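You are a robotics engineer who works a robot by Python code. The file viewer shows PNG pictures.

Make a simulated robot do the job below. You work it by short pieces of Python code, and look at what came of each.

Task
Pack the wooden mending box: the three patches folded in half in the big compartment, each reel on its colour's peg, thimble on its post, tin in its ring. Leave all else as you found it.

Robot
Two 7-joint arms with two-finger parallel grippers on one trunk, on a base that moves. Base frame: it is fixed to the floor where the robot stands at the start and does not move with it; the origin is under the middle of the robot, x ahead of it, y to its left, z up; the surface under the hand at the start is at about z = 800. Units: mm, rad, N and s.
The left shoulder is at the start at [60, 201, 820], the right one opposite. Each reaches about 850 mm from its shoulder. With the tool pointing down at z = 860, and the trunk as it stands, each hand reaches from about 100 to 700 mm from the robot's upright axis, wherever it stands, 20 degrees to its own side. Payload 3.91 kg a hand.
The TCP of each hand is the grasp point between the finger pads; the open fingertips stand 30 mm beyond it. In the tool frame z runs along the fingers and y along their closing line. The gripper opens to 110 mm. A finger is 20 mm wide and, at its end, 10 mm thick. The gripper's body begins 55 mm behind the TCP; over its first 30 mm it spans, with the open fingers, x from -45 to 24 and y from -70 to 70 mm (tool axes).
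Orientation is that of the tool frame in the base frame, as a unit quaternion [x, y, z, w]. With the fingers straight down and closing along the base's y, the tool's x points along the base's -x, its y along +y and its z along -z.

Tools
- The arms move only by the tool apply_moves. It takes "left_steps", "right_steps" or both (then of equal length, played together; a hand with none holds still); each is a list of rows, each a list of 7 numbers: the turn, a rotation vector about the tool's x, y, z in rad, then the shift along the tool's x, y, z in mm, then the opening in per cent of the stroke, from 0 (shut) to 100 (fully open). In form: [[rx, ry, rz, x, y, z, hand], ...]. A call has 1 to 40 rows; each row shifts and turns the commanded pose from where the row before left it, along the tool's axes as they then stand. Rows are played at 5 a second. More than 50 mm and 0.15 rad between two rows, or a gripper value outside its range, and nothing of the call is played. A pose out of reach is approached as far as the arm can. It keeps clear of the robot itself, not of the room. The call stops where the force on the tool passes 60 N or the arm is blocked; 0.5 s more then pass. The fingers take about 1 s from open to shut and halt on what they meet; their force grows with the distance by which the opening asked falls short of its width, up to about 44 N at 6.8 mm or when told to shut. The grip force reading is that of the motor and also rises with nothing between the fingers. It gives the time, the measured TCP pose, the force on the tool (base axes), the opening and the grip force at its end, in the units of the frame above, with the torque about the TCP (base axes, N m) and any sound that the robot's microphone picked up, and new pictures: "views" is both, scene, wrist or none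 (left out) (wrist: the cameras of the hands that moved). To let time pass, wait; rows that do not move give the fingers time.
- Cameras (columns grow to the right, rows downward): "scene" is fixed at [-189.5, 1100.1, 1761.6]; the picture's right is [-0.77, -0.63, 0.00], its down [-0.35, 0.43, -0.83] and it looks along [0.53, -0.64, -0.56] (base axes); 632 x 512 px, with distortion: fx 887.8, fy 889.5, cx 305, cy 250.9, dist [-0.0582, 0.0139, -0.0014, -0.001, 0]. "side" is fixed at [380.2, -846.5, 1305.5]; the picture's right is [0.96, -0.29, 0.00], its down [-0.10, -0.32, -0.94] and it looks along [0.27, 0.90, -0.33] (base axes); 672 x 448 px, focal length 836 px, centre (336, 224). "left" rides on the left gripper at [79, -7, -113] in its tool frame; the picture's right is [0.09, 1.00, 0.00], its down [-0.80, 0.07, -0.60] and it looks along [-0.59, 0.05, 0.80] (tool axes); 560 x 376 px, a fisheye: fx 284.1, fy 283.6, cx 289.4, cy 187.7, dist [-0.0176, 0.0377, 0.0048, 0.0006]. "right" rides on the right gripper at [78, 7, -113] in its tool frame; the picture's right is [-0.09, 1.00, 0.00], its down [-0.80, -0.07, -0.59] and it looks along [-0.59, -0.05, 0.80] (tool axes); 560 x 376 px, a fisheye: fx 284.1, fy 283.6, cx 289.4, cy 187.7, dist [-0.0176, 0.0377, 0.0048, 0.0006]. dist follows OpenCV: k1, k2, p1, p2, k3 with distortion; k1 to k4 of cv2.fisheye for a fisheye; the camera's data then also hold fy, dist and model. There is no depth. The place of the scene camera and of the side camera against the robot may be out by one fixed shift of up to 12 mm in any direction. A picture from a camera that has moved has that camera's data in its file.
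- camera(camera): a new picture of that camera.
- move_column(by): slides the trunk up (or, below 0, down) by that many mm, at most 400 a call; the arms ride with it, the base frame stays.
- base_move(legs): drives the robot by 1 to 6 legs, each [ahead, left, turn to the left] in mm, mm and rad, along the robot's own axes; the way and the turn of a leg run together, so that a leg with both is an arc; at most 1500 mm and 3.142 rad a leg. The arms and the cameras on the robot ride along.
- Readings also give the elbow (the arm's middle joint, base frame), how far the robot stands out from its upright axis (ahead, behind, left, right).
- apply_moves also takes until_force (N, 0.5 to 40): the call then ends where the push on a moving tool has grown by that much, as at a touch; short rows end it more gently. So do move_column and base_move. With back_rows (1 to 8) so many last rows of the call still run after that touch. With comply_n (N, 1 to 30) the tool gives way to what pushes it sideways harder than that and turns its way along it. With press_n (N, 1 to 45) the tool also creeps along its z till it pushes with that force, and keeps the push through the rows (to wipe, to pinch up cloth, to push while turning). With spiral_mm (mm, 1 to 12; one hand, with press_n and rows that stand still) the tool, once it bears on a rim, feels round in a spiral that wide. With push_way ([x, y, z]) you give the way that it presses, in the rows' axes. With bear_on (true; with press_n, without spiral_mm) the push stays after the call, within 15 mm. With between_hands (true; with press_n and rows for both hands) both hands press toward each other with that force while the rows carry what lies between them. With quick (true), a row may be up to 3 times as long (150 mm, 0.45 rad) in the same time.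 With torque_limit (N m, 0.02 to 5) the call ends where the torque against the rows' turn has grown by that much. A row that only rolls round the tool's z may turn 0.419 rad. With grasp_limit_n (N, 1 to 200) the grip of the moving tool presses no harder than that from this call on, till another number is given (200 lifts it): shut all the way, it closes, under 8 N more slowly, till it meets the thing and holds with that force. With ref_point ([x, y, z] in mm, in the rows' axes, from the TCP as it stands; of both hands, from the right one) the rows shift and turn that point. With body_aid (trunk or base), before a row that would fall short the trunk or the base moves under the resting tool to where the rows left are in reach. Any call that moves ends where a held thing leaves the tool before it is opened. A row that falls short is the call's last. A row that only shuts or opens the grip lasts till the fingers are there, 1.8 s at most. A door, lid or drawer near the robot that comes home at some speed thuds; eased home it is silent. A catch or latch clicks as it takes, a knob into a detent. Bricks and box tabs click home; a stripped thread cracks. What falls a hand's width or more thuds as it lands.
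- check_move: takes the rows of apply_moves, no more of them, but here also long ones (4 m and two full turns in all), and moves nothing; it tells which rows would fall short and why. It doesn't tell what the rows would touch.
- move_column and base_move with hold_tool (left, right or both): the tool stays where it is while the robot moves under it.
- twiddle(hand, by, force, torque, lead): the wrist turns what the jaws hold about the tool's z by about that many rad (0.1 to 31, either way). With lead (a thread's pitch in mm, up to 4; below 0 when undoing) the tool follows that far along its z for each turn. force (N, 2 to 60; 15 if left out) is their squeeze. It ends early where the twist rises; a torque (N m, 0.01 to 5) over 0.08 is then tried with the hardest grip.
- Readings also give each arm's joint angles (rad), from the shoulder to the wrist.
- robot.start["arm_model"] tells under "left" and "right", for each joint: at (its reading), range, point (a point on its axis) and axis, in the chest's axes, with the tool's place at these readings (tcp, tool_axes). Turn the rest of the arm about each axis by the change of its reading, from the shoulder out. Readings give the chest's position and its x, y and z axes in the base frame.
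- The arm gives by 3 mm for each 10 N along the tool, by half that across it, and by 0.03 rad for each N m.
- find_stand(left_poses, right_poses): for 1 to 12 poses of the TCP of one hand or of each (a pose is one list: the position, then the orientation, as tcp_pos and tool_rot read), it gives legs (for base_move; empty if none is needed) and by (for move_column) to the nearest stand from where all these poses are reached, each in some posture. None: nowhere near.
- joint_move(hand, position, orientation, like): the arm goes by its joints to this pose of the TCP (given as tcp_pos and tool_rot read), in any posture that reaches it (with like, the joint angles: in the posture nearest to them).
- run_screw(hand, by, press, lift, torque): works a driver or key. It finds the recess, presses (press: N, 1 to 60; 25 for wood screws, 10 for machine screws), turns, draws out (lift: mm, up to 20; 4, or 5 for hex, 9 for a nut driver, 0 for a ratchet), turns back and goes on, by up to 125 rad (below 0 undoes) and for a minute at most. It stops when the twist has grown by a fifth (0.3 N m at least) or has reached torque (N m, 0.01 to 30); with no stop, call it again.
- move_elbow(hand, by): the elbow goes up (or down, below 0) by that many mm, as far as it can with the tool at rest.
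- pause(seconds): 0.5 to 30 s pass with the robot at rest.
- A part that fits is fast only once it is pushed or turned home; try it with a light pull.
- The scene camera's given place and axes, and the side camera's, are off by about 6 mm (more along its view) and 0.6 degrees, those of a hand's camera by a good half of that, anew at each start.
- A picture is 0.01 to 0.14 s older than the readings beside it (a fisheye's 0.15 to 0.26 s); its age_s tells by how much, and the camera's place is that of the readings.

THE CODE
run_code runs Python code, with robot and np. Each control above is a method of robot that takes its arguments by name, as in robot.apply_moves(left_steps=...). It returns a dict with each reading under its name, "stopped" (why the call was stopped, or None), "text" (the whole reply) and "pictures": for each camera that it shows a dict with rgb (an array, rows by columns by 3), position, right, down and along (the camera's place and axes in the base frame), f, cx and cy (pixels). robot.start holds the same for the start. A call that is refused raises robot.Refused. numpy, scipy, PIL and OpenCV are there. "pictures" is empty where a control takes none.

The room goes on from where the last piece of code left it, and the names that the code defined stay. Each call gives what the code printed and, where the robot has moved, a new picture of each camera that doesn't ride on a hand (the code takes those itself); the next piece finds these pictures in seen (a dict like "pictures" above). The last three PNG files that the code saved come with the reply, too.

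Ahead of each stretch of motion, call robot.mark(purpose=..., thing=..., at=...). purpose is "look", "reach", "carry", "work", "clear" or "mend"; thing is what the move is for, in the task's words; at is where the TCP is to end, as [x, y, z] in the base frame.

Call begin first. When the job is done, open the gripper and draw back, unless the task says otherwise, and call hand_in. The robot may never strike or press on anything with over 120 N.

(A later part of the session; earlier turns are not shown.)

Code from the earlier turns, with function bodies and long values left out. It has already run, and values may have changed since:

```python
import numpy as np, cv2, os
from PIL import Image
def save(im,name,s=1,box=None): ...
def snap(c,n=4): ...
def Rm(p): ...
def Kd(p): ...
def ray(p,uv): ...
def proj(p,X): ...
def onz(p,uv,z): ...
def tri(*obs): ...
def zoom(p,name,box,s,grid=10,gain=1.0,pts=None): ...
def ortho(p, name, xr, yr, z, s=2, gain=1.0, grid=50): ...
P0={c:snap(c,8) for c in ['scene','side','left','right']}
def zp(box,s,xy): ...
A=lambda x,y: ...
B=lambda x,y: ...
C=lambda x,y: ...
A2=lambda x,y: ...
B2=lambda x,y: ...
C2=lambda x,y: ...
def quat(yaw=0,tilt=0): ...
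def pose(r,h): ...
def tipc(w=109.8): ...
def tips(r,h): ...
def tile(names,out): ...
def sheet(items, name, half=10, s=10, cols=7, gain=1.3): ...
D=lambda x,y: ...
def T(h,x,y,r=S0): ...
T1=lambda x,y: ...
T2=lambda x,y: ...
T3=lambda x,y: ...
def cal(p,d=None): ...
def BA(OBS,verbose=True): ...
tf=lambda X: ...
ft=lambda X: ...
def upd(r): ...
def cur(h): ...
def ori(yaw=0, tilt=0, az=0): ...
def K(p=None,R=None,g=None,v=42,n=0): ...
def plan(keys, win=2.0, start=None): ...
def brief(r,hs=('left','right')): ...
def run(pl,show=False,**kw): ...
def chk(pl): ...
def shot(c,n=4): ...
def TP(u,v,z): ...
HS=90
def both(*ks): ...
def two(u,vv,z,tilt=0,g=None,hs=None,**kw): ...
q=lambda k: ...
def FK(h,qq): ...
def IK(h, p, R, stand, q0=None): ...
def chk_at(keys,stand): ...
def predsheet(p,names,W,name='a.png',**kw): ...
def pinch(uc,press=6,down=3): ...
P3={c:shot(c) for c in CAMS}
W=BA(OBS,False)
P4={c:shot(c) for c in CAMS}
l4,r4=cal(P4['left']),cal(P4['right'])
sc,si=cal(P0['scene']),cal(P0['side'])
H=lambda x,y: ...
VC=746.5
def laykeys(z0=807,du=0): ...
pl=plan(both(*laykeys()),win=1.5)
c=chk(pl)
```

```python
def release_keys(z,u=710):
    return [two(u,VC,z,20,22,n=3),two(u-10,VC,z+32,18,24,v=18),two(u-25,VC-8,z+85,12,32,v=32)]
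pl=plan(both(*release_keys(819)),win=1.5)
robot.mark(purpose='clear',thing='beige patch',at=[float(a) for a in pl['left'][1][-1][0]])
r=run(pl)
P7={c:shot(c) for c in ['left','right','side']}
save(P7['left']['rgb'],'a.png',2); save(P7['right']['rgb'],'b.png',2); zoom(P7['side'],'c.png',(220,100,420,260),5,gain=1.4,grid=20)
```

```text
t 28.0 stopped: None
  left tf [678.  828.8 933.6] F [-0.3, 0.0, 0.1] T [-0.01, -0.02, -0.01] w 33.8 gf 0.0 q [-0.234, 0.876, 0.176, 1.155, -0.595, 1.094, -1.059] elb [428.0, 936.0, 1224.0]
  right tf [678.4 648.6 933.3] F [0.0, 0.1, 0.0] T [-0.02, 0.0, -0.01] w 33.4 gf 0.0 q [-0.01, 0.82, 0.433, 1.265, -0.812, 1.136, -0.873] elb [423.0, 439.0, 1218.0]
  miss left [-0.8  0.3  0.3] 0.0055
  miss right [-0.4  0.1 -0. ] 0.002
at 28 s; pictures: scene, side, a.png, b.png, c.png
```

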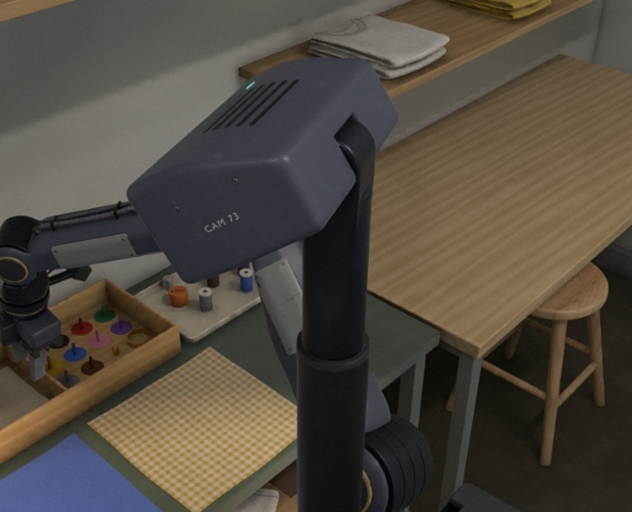

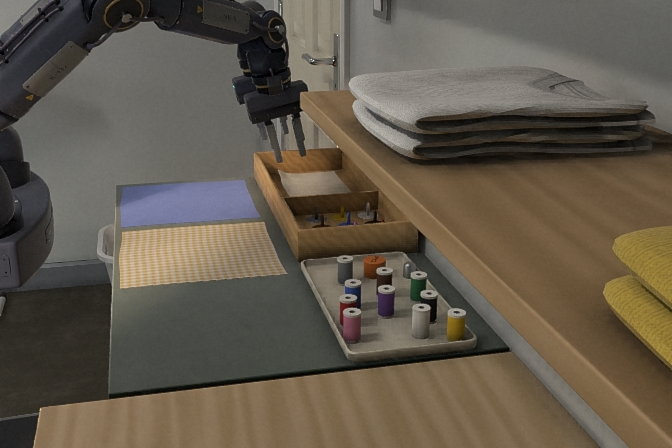

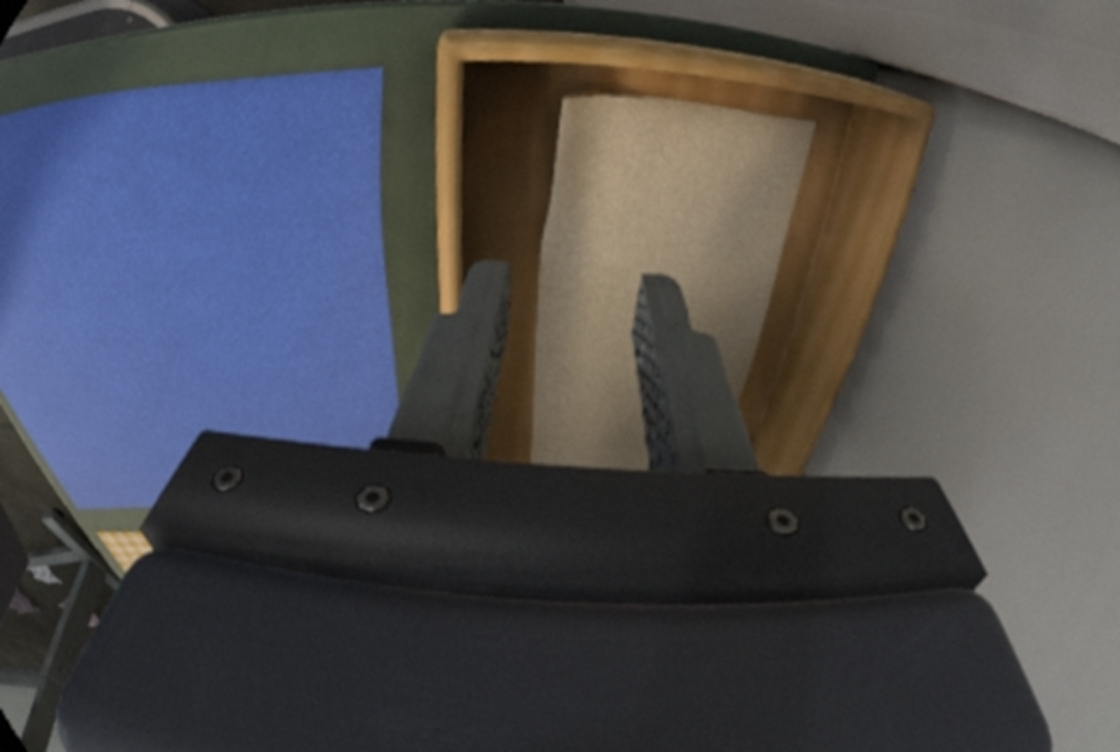

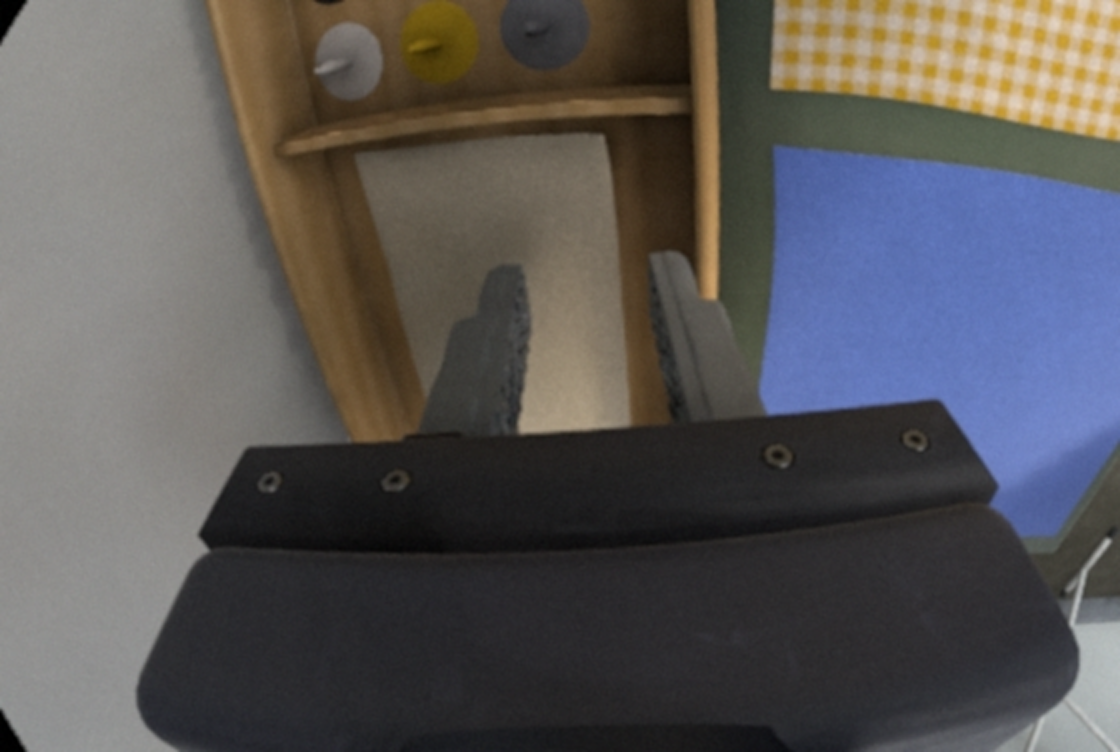

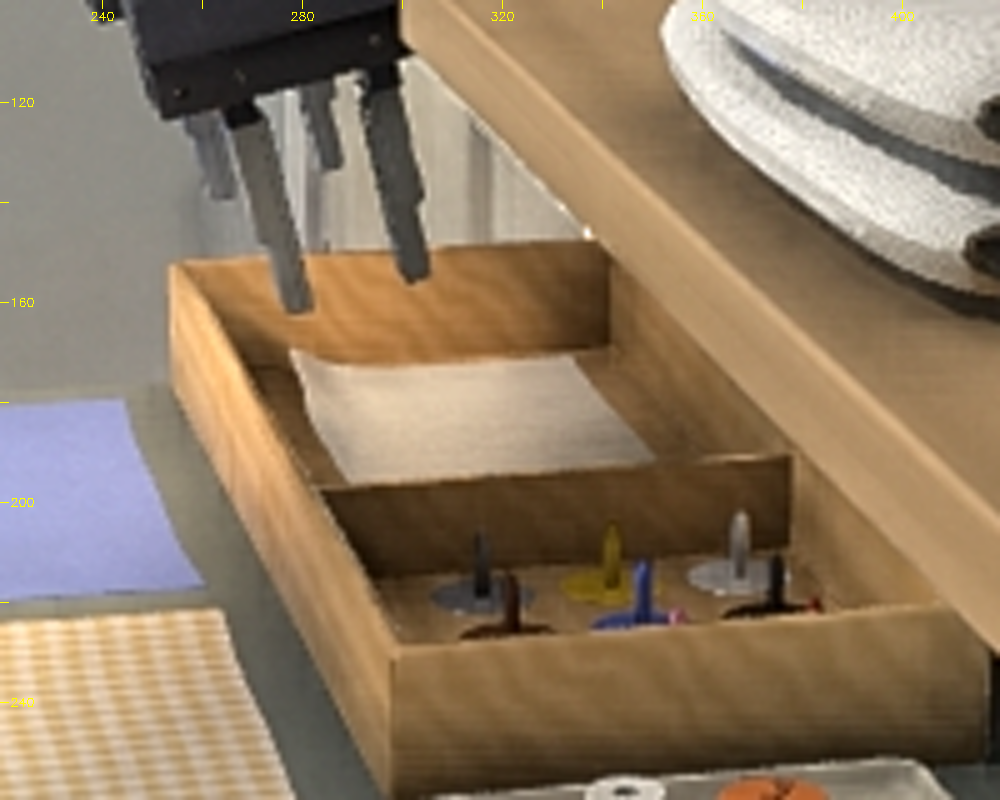

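```python
l7,r7,s7=[cal(P7[c]) for c in('left','right','side')]
Z=lambda x,y: zp((220,100),5,(x,y))
print('fold left',tf(tri((l7,H(563,98)),(s7,Z(291,349)))[0]),'edge left',tf(tri((l7,H(815,122)),(s7,Z(574,356)))[0]))
print('fold right',tf(onz(r7,H(605,135),811)),'edge right',tf(onz(r7,H(355,154),810)))
print('blue fr',tf(onz(r7,H(774,146),801.7)),'fl',tf(onz(l7,H(383,68),801.7)),'ye_fl',tf(onz(r7,H(770,89),801.7)))
def ortho_t(p,ur,vr,z,s=2,gain=1.0,grid=50):
    us=np.arange(ur[1],ur[0],-1/s); vs=np.arange(vr[1],vr[0],-1/s)
    V,U=np.meshgrid(vs,us)
    uv=proj(p,ft(np.c_[U.ravel(),V.ravel(),np.full(U.size,z)])).reshape(U.shape+(2,)).astype(np.float32)
    im=np.clip(cv2.remap(p['rgb'],uv[...,0],uv[...,1],cv2.INTER_CUBIC)*float(gain),0,255).astype(np.uint8)
    if grid:
        for x in range(int(ur[0]//grid+1)*grid,int(ur[1]),grid):
            r=int((ur[1]-x)*s); cv2.putText(im,str(x),(2,r+4),0,.4,(255,255,0),1)
            for y in range(int(vr[0]//grid+1)*grid,int(vr[1]),grid): cv2.drawMarker(im,(int((vr[1]-y)*s),r),(0,255,255),cv2.MARKER_CROSS,7,1)
        for y in range(int(vr[0]//grid+1)*grid,int(vr[1]),grid): cv2.putText(im,str(y),(int((vr[1]-y)*s)-12,12),0,.4,(255,255,0),1)
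    return im
def put(im,n): Image.fromarray(im).save(n)
put(ortho_t(cal(P3['side']),(340,660),(320,910),801.7,2.2,1.2),'a.png')
put(ortho_t(cal(P0['scene']),(340,660),(320,910),801.7,2.2,1.2),'b.png')
put(np.vstack([ortho_t(l7,(340,660),(600,910),801.7,2,1.2),ortho_t(r7,(340,660),(600,910),801.7,2,1.2)]),'c.png')
```

```text
fold left [692.8 870.1 820.4] edge left [815.  870.5 809.1]
fold right [694.2 625.1 811. ] edge right [817.3 623.1 810. ]
blue fr [623.7 631.4 801.7] fl [623.9 879.9 801.7] ye_fl [625.9 606.7 801.7]
at 28 s; pictures: a.png, b.png, c.png
```

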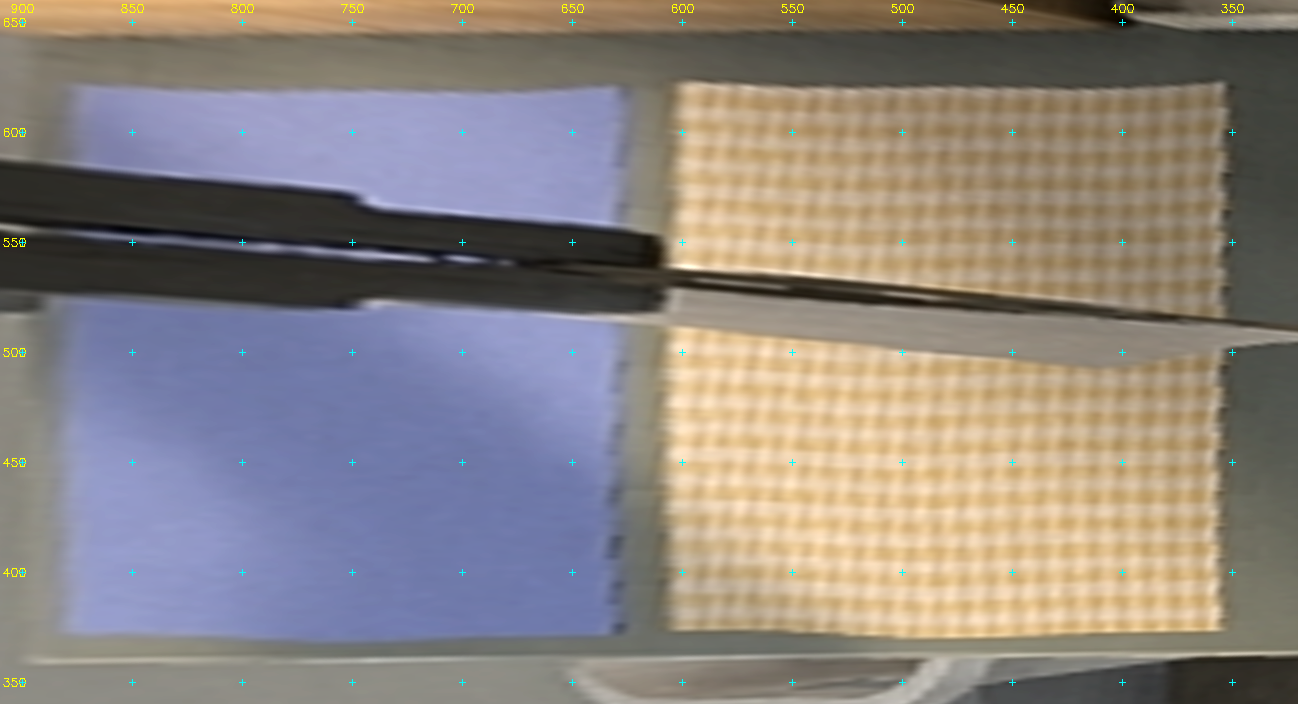

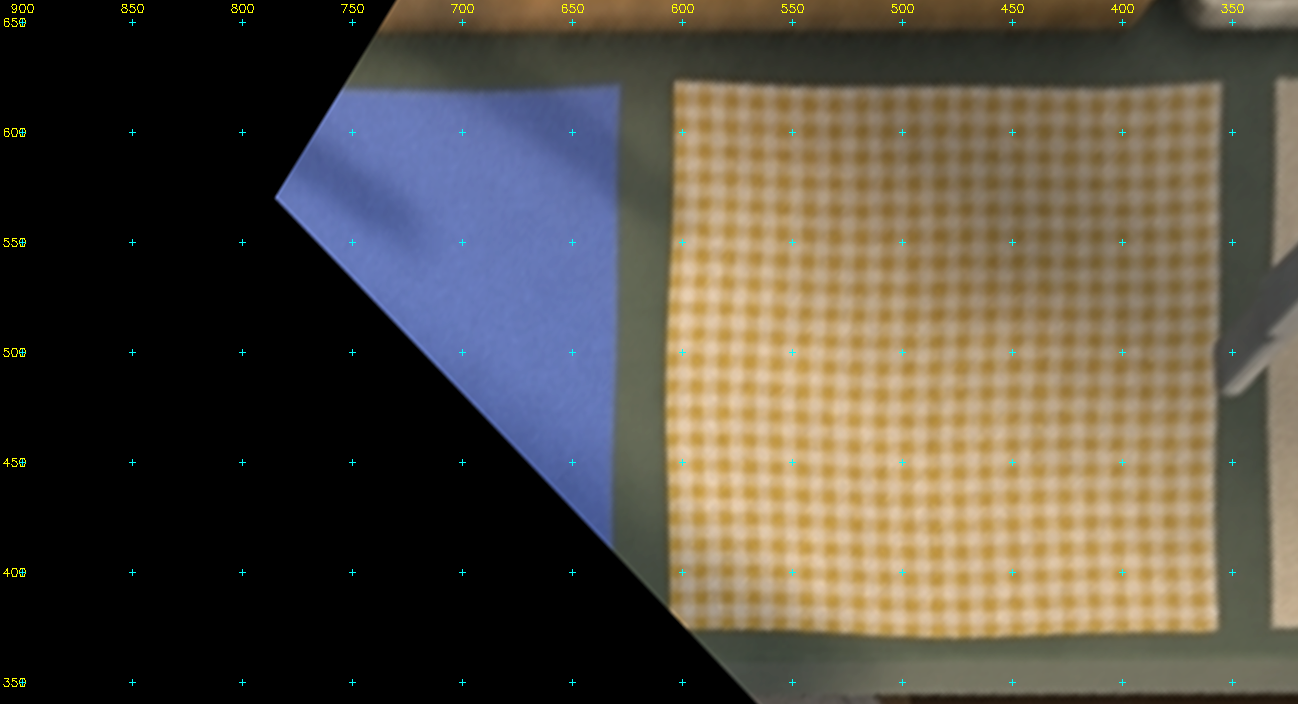

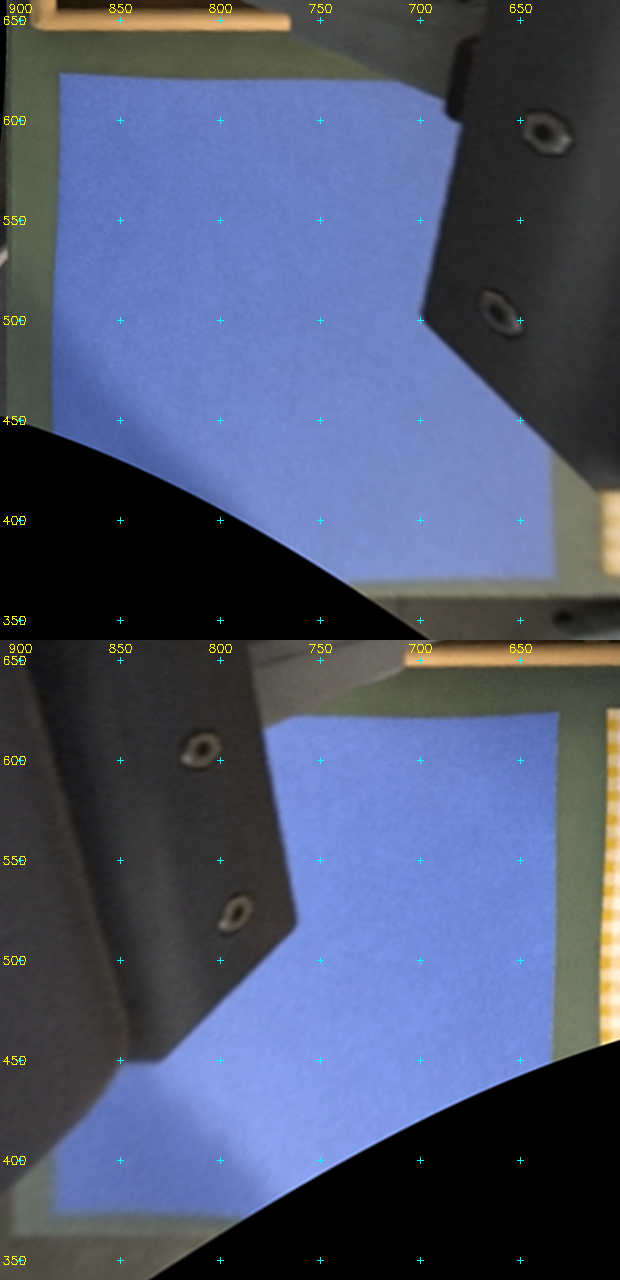

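```python
pl=plan(both(two(590,620,892,5,38),two(498,482.5,842,0,40),two(498,482.5,805.5,0,40,v=20)),win=2.5)
c=chk(pl)
if 'every row' in c['text']:
    robot.mark(purpose='reach',thing='yellow checked patch',at=[float(a) for a in pl['left'][1][-1][0]])
    r=run(pl)
    P8={c:shot(c,3) for c in ['left','right']}
    if r['stopped'] is None:
        robot.mark(purpose='work',thing='yellow checked patch',at=[float(a) for a in TP(498,482.5+HS,831)])
        r=pinch(498,down=2); brief(r)
    P9={c:shot(c,2) for c in ['left','right']}
    save(P9['left']['rgb'],'a.png',2); save(P9['right']['rgb'],'b.png',2)
```

```text
12 rows: every row is in reach
t 31.6 stopped: None
  left tf [497.9 573.2 836.6] F [-0.2, 0.0, 0.2] T [0.0, -0.02, 0.0] w 44.8 gf 0.1 q [-0.67, 1.148, 0.23, 1.278, -0.531, 1.054, -0.506] elb [417.0, 786.0, 1196.0]
  right tf [498.2 392.1 836.4] F [-0.1, 0.1, -0.1] T [-0.01, -0.02, 0.0] w 44.5 gf 0.1 q [0.635, 0.456, 0.344, 1.885, -0.684, 0.827, -1.365] elb [295.0, 329.0, 1255.0]
  miss left [-0.1  0.7  1.1] 0.0035
  miss right [ 0.2 -0.4  0.9] 0.0041
t 33.9 stopped: None
  left tf [498.9 572.4 831.5] F [1.7, 0.5, 6.3] T [0.02, -0.06, -0.01] w 2.3 gf 44.2 q [-0.668, 1.162, 0.229, 1.269, -0.531, 1.051, -0.51] elb [419.0, 784.0, 1192.0]
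  right tf [498.7 392.5 831.2] F [-1.8, 0.0, 5.7] T [-0.01, 0.03, 0.01] w 1.9 gf 43.5 q [0.635, 0.469, 0.337, 1.885, -0.691, 0.813, -1.361] elb [299.0, 327.0, 1252.0]
at 34 s; pictures: scene, side, a.png, b.png
```

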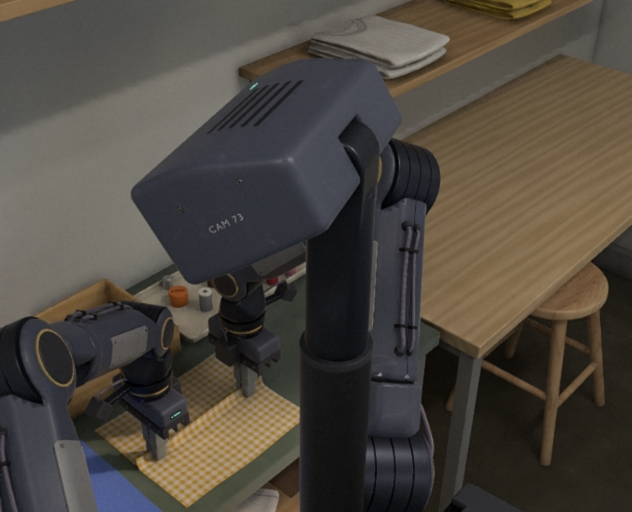

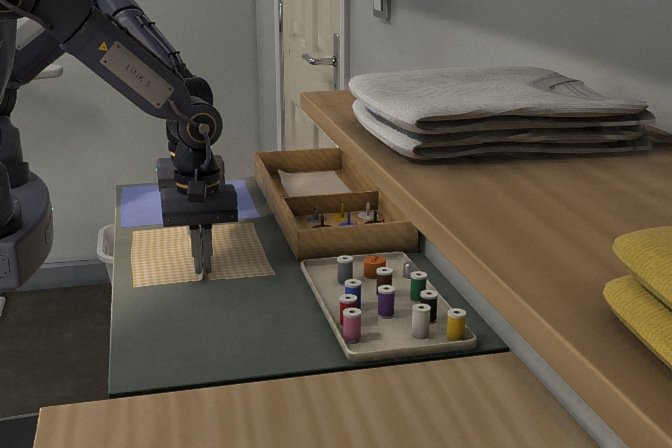

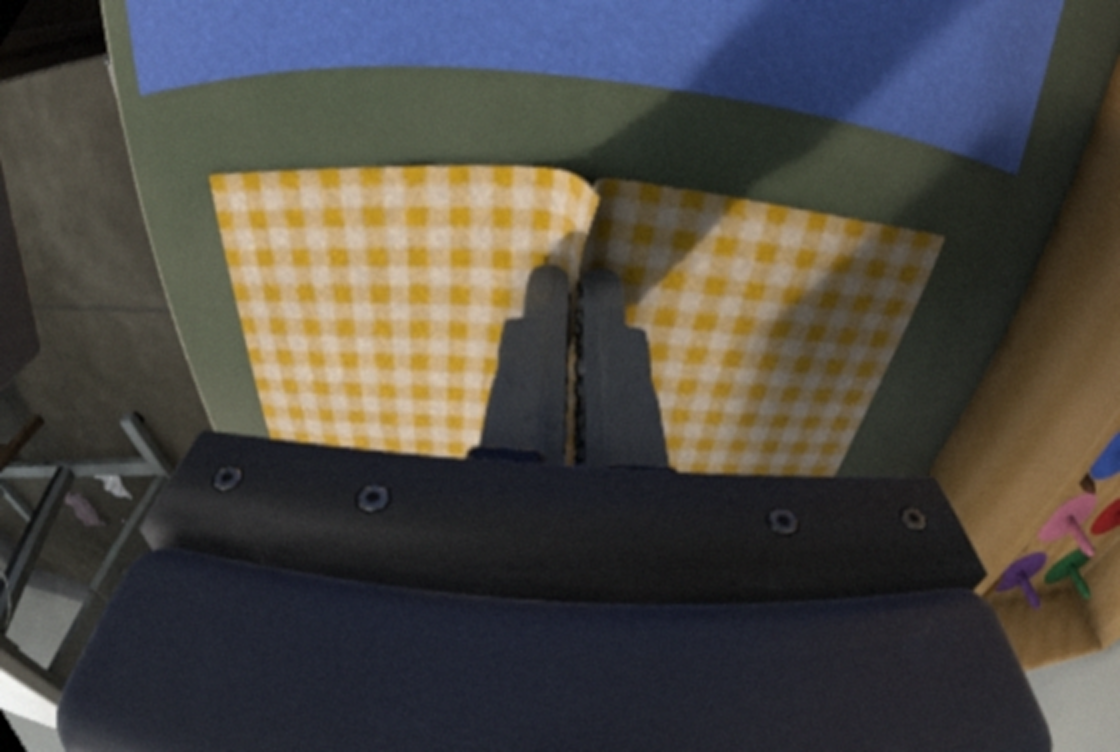

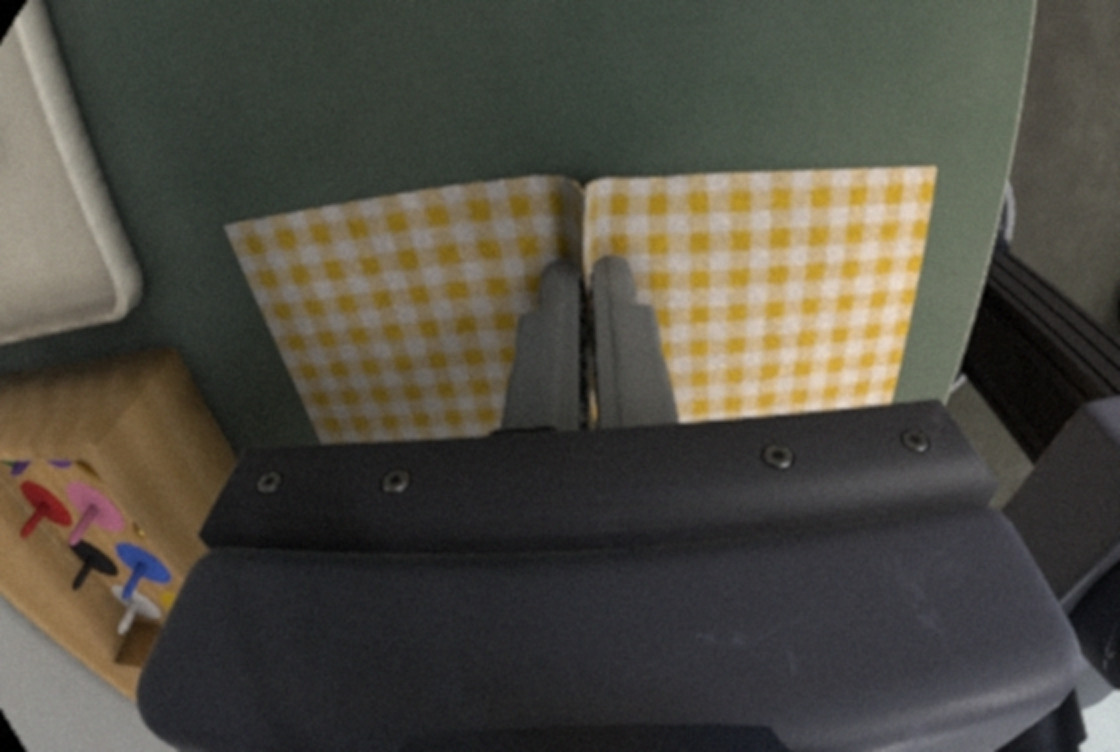

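```python
pl=plan(both(two(498,482.5,920,0,v=32),two(550,560,976,5,v=38),two(740,735,979,22,v=38),two(812,VC,972,30,v=28),two(816,VC,933,30,v=20)),win=2.5)
c=chk(pl)
if 'every row' in c['text']:
    robot.mark(purpose='carry',thing='yellow checked patch',at=[float(a) for a in pl['left'][1][-1][0]])
    r=run(pl)
    P10={c:shot(c,3) for c in ['left','right','side']}
    save(P10['left']['rgb'],'a.png',2); save(P10['right']['rgb'],'b.png',2)
```

```text
21 rows: every row is in reach
t 39.1 stopped: None
  left tf [800.7 837.3 955.3] F [-0.2, -0.4, 0.2] T [-0.03, 0.04, 0.0] w 1.9 gf 44.1 q [-0.23, 1.073, 0.155, 0.761, -0.677, 0.953, -1.154] elb [465.0, 910.0, 1174.0]
  right tf [801.8 656.4 956.5] F [-0.2, 0.9, 0.1] T [-0.03, 0.04, -0.03] w 1.9 gf 44.1 q [-0.077, 1.007, 0.386, 0.887, -0.962, 1.0, -0.949] elb [460.0, 474.0, 1177.0]
  miss left [-0.3  0.8 -3.7] 0.0032
  miss right [ 0.8 -0.1 -2.5] 0.006
at 40 s; pictures: scene, side, a.png, b.png
```

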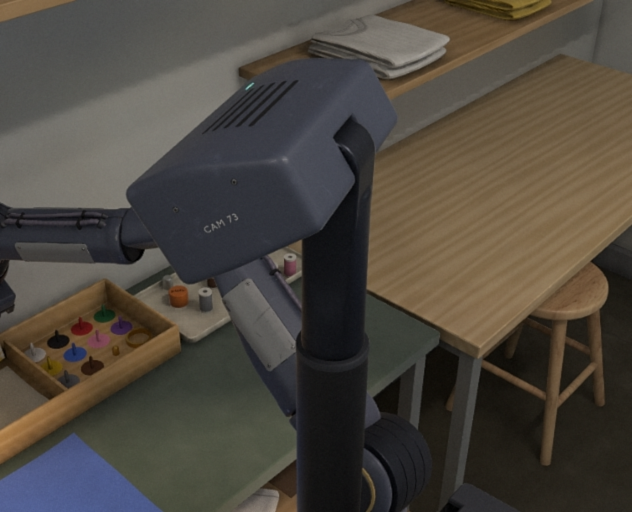

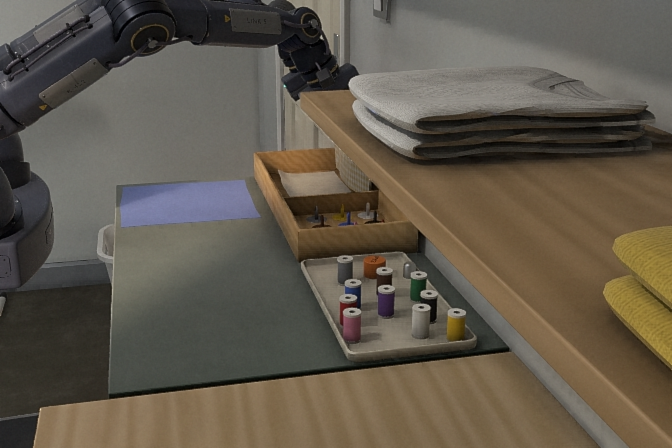

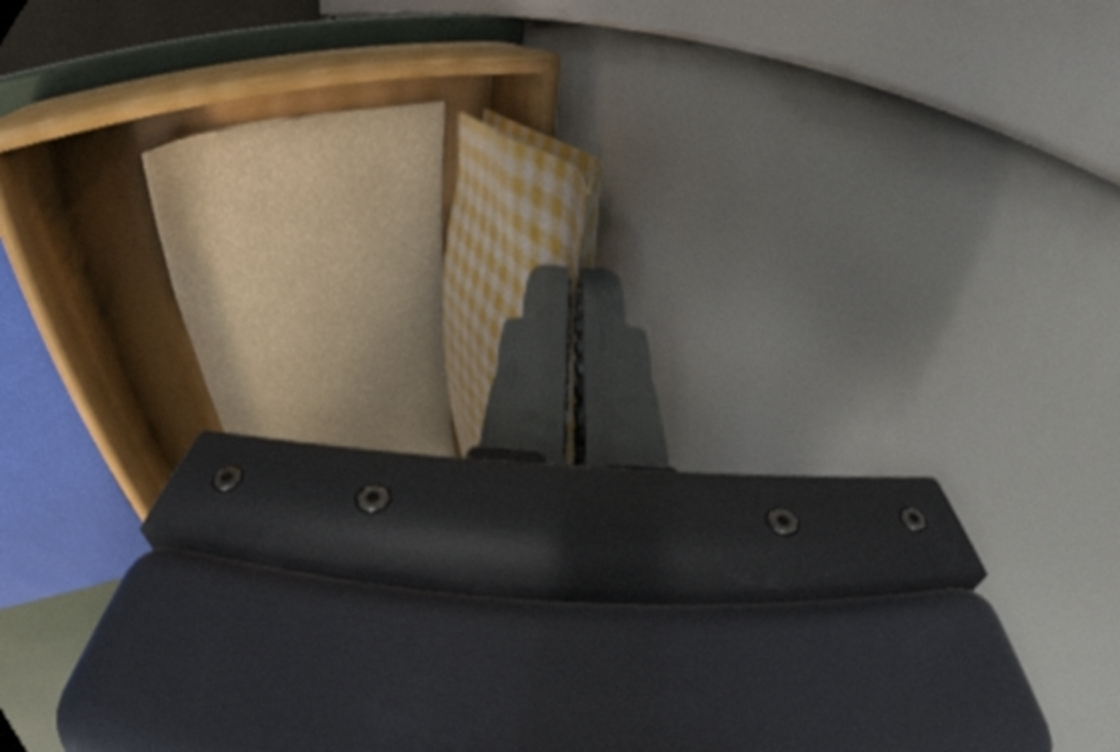

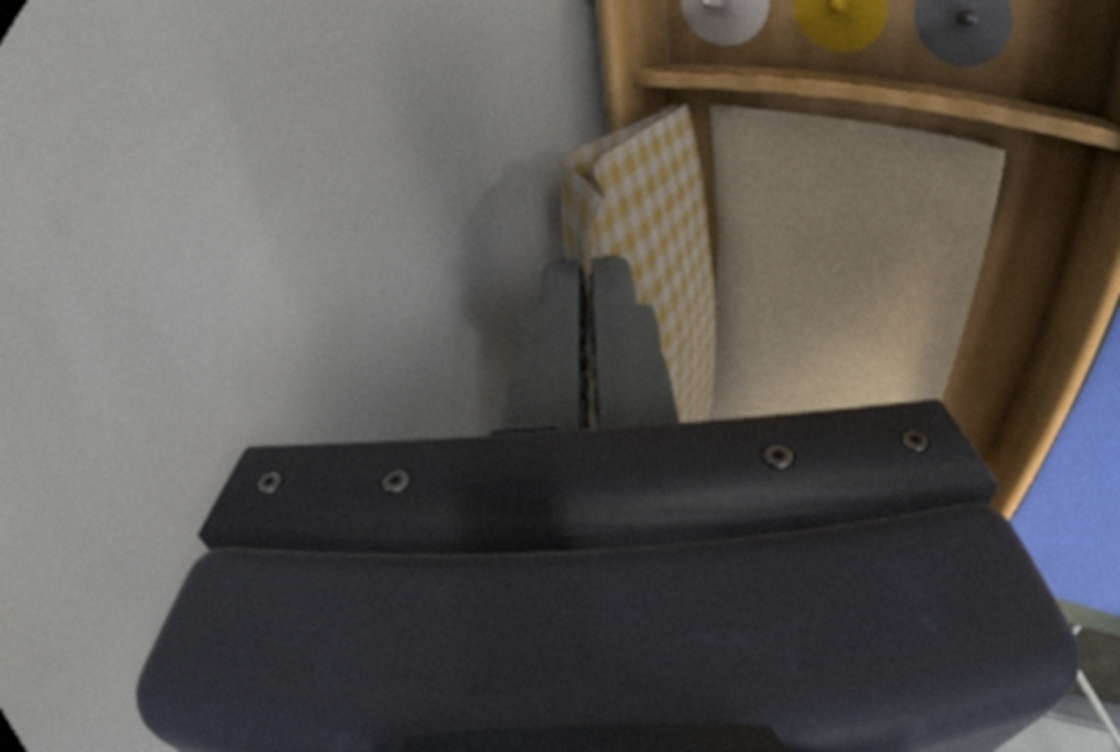

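```python
pl=plan(both(*laykeys(810,-4)),win=1.5)
robot.mark(purpose='work',thing='yellow checked patch',at=[float(a) for a in pl['left'][1][-1][0]])
r=run(pl)
P11={c:shot(c,2) for c in ['left','right']}
if r['stopped'] is None:
    pl=plan(both(*release_keys(822,706)),win=1.5)
    robot.mark(purpose='clear',thing='yellow checked patch',at=[float(a) for a in pl['left'][1][-1][0]])
    r=run(pl)
P12={c:shot(c) for c in ['left','right','side']}
put(np.vstack([np.hstack([P11['left']['rgb'],P11['right']['rgb']]),np.hstack([P12['left']['rgb'],P12['right']['rgb']])]),'a.png'); zoom(P12['side'],'c.png',(220,100,420,260),5,gain=1.4,grid=20)
```

```text
t 43.3 stopped: None
  left tf [695.2 836.4 849.7] F [-0.2, 0.1, 0.3] T [-0.03, -0.03, -0.01] w 1.9 gf 44.0 q [-0.211, 0.956, 0.082, 1.297, -0.705, 0.733, -0.953] elb [446.0, 931.0, 1203.0]
  right tf [695.6 656.2 850. ] F [0.0, 0.3, -0.1] T [-0.02, -0.01, -0.01] w 1.9 gf 43.5 q [-0.017, 0.922, 0.326, 1.384, -1.011, 0.824, -0.677] elb [445.0, 450.0, 1193.0]
  miss left [-0.5 -0.1 -0.5] 0.0039
  miss right [-0.1 -0.3 -0.2] 0.005
t 45.6 stopped: None
  left tf [674.5 827.5 937. ] F [-0.3, 0.1, 0.0] T [-0.03, -0.04, -0.01] w 33.4 gf 0.1 q [-0.246, 0.862, 0.164, 1.168, -0.583, 1.094, -1.063] elb [425.0, 935.0, 1228.0]
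  right tf [674.1 648.3 936.2] F [-0.2, 0.1, -0.3] T [-0.01, -0.03, -0.01] w 33.4 gf 0.1 q [-0.012, 0.806, 0.433, 1.281, -0.806, 1.138, -0.873] elb [419.0, 438.0, 1220.0]
  miss left [-0.3 -1.   0.7] 0.0053
  miss right [-0.7 -0.2 -0.1] 0.0049
at 46 s; pictures: scene, side, a.png, c.png
```

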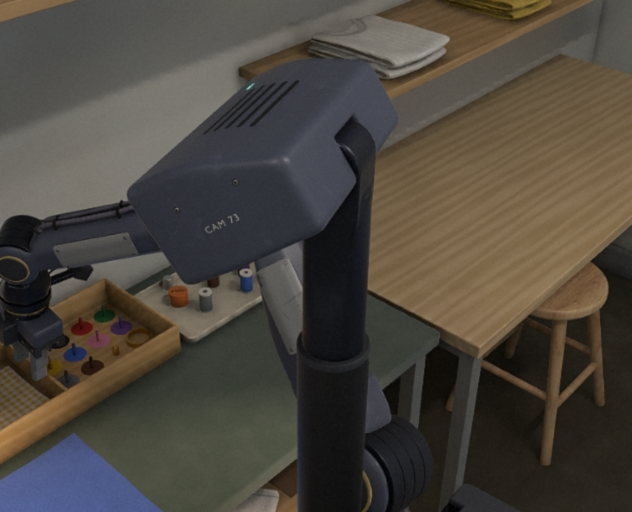

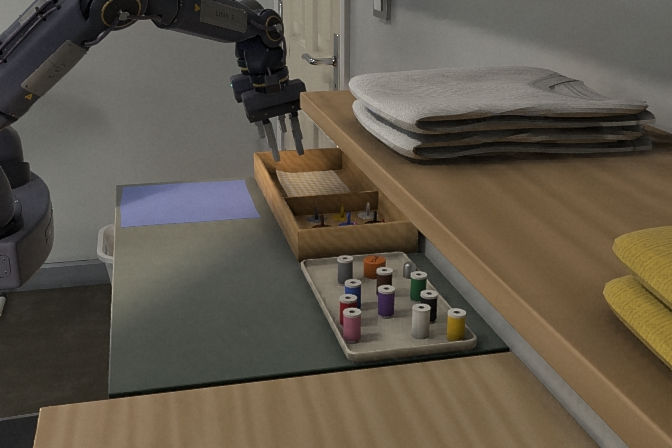

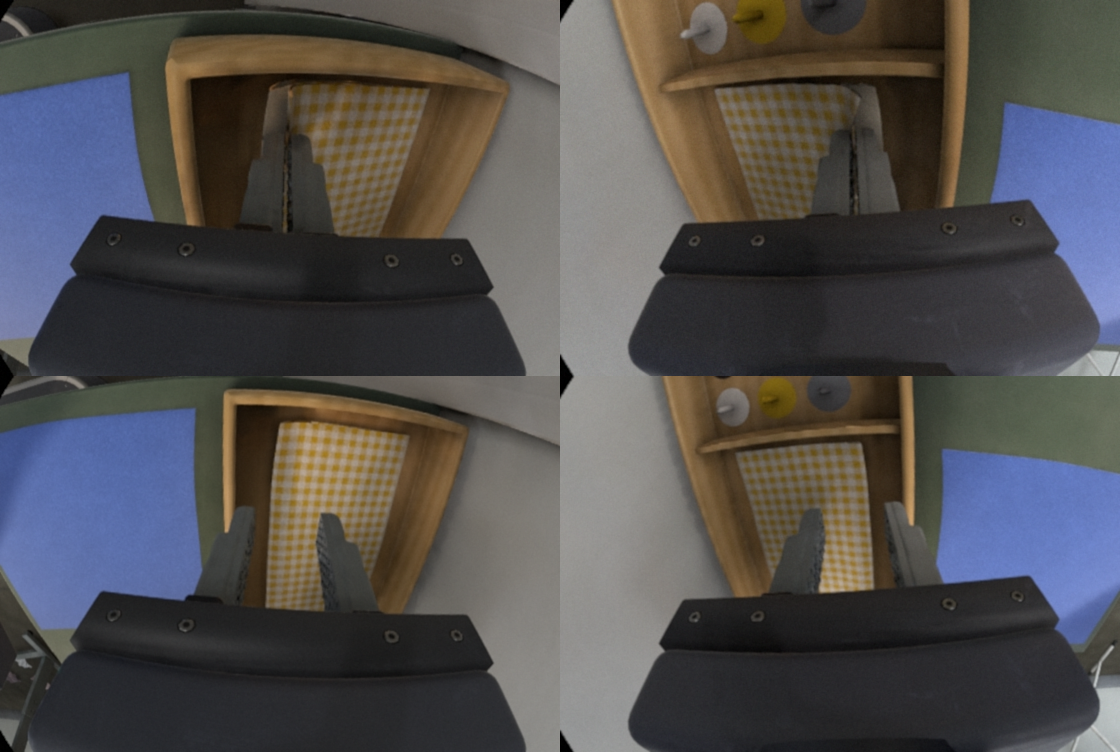

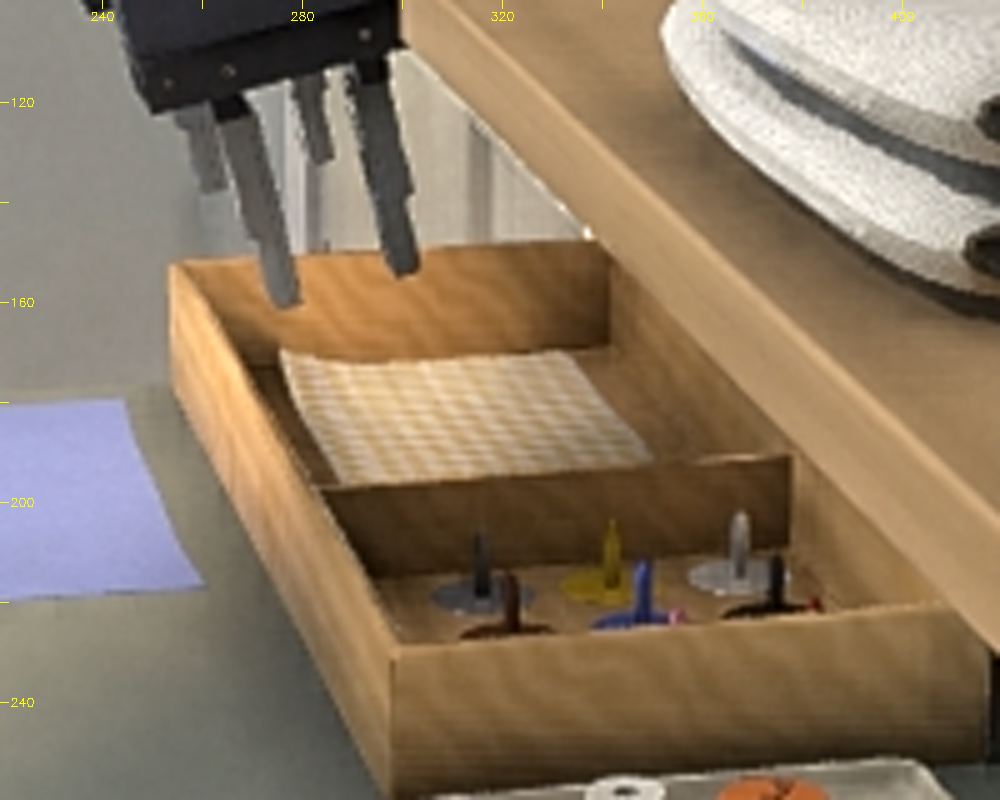

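```python
put(np.hstack([ortho_t(cal(P12['left']),(640,850),(760,900),812,4,1.5),ortho_t(cal(P12['right']),(640,850),(595,735),812,4,1.5)]),'a.png')
put(np.hstack([ortho_t(cal(P11['left']),(640,850),(760,900),812,4,1.8),ortho_t(cal(P11['right']),(640,850),(595,735),812,4,1.8)]),'b.png')
```

```text
at 46 s; pictures: a.png, b.png
```

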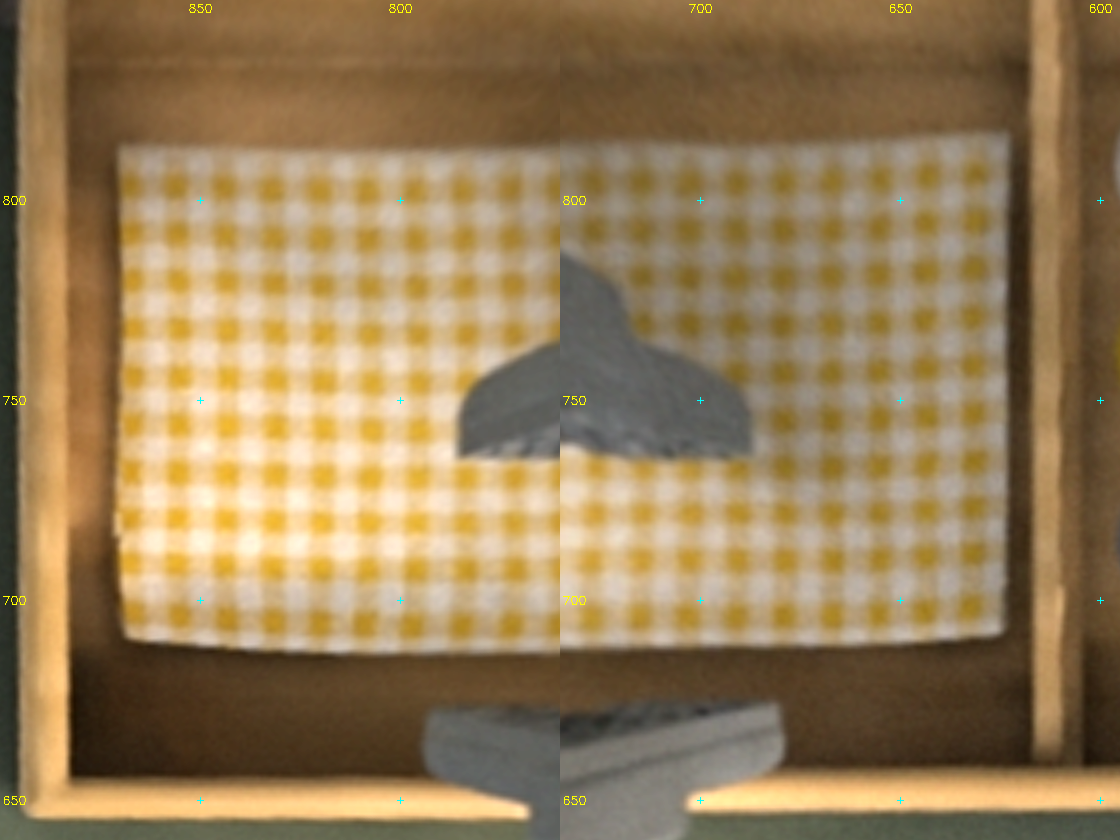

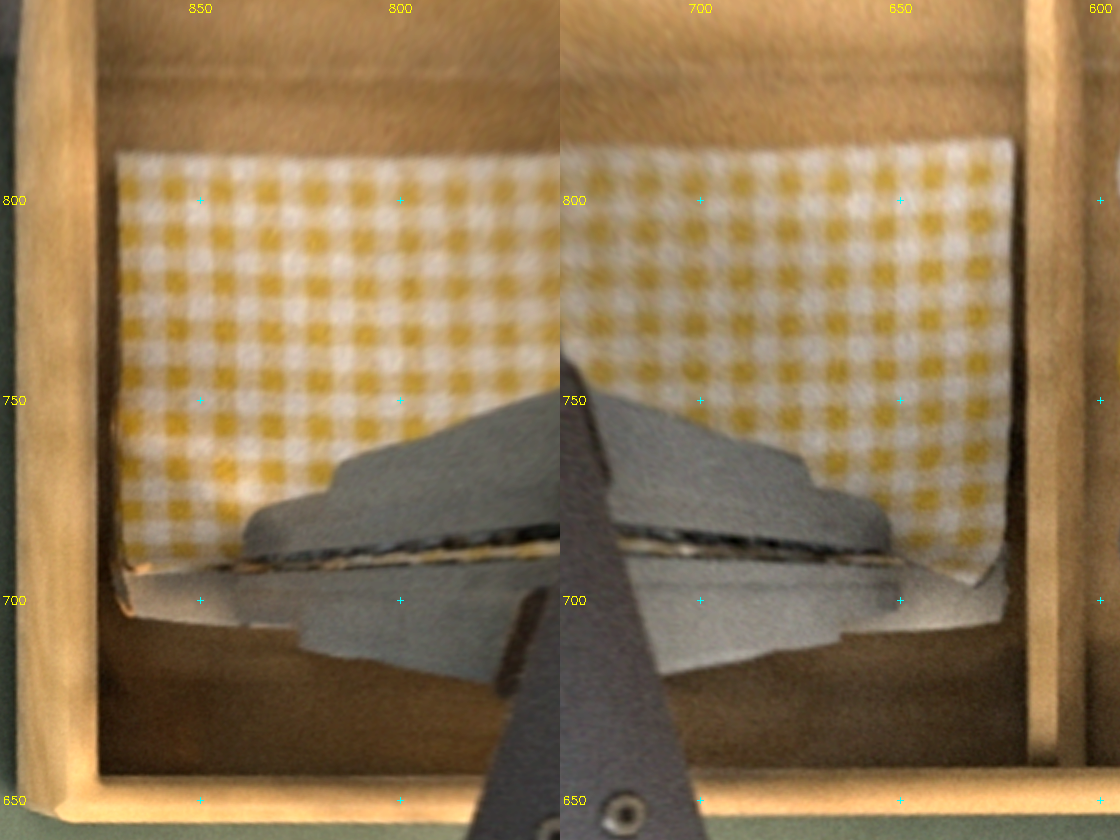

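```python
pl=plan(both(two(595,750,892,5,38),two(497,757.5,842,0,40),two(497,757.5,805,0,40,v=20)),win=2.5)
c=chk(pl)
if 'every row' in c['text']:
    robot.mark(purpose='reach',thing='blue patch',at=[float(a) for a in pl['left'][1][-1][0]])
    r=run(pl)
    P13={c:shot(c,3) for c in ['left','right']}
    if r['stopped'] is None:
        robot.mark(purpose='work',thing='blue patch',at=[float(a) for a in TP(497,757.5+HS,831)])
        r=pinch(497,down=2); brief(r)
    P14={c:shot(c,2) for c in ['left','right']}
    put(np.hstack([P14['left']['rgb'],P14['right']['rgb']]),'a.png')
```

```text
9 rows: every row is in reach
t 47.8 stopped: None
  left tf [497.  848.  835.5] F [-0.1, 0.1, 0.3] T [-0.02, 0.0, 0.01] w 43.7 gf 0.0 q [-0.178, 0.696, 0.154, 1.85, -0.618, 0.812, -0.862] elb [389.0, 972.0, 1256.0]
  right tf [497.5 668.  834.6] F [-0.1, 0.1, -0.1] T [-0.02, -0.02, 0.0] w 43.7 gf 0.0 q [-0.021, 0.731, 0.407, 1.88, -0.812, 0.89, -0.527] elb [401.0, 434.0, 1237.0]
  miss left [-0.   0.5  0.5] 0.0021
  miss right [ 0.5  0.5 -0.4] 0.0066
t 50.9 stopped: None
  left tf [497.1 847.7 831.4] F [0.0, 0.2, 7.3] T [0.0, -0.02, 0.0] w 1.9 gf 43.7 q [-0.176, 0.705, 0.15, 1.85, -0.623, 0.798, -0.857] elb [392.0, 971.0, 1254.0]
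  right tf [496.9 668.2 831.2] F [-1.0, 0.6, 5.1] T [-0.04, 0.01, 0.01] w 1.9 gf 44.3 q [-0.017, 0.74, 0.403, 1.88, -0.813, 0.881, -0.532] elb [404.0, 434.0, 1235.0]
at 51 s; pictures: scene, side, a.png
```

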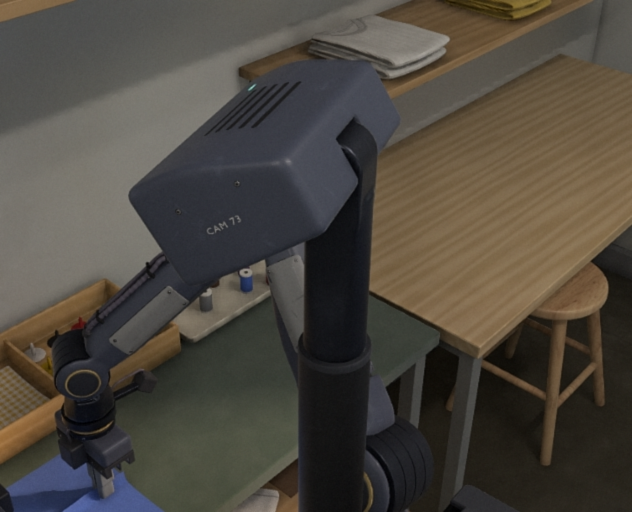

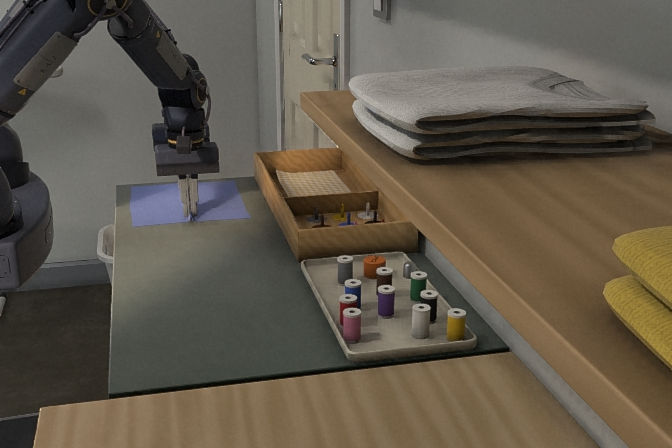

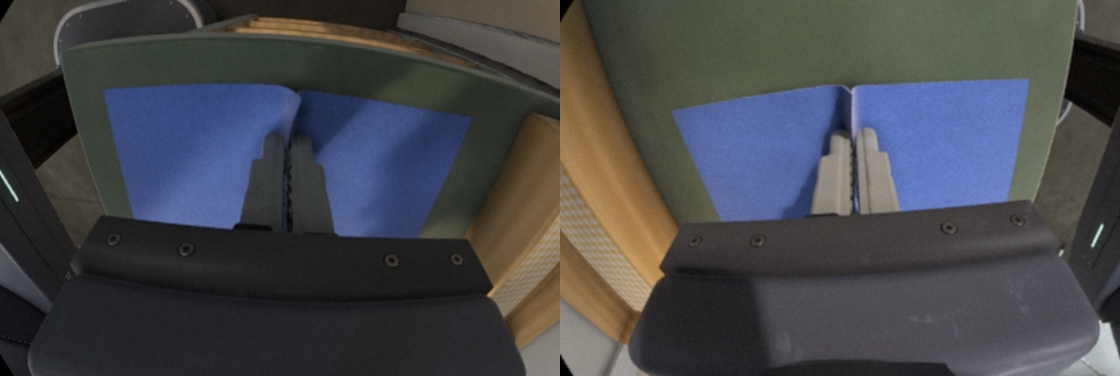

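```python
pl=plan(both(two(497,757.5,923,0,v=32),two(560,755,981,6,v=36),two(740,749,982,22,v=38),two(810,VC,975,30,v=28),two(813,VC,939,30,v=20)),win=2.5)
c=chk(pl)
if 'every row' in c['text']:
    robot.mark(purpose='carry',thing='blue patch',at=[float(a) for a in pl['left'][1][-1][0]])
    r=run(pl)
    P15={c:shot(c,3) for c in ['left','right']}
    put(np.hstack([P15['left']['rgb'],P15['right']['rgb']]),'a.png')
```

```text
18 rows: every row is in reach
t 54.8 stopped: None
  left tf [799.6 837.  960.3] F [-0.7, -0.8, 0.4] T [-0.04, 0.0, -0.01] w 1.9 gf 43.9 q [-0.23, 1.072, 0.168, 0.747, -0.684, 0.977, -1.155] elb [464.0, 910.0, 1175.0]
  right tf [797.8 657.  962.2] F [-0.2, 1.3, 0.0] T [-0.02, 0.04, -0.02] w 1.9 gf 43.8 q [-0.08, 0.99, 0.384, 0.902, -0.955, 1.004, -0.946] elb [457.0, 473.0, 1182.0]
  miss left [ 1.6  0.5 -4.7] 0.0085
  miss right [-0.2  0.5 -2.8] 0.0065
at 55 s; pictures: scene, side, a.png
```

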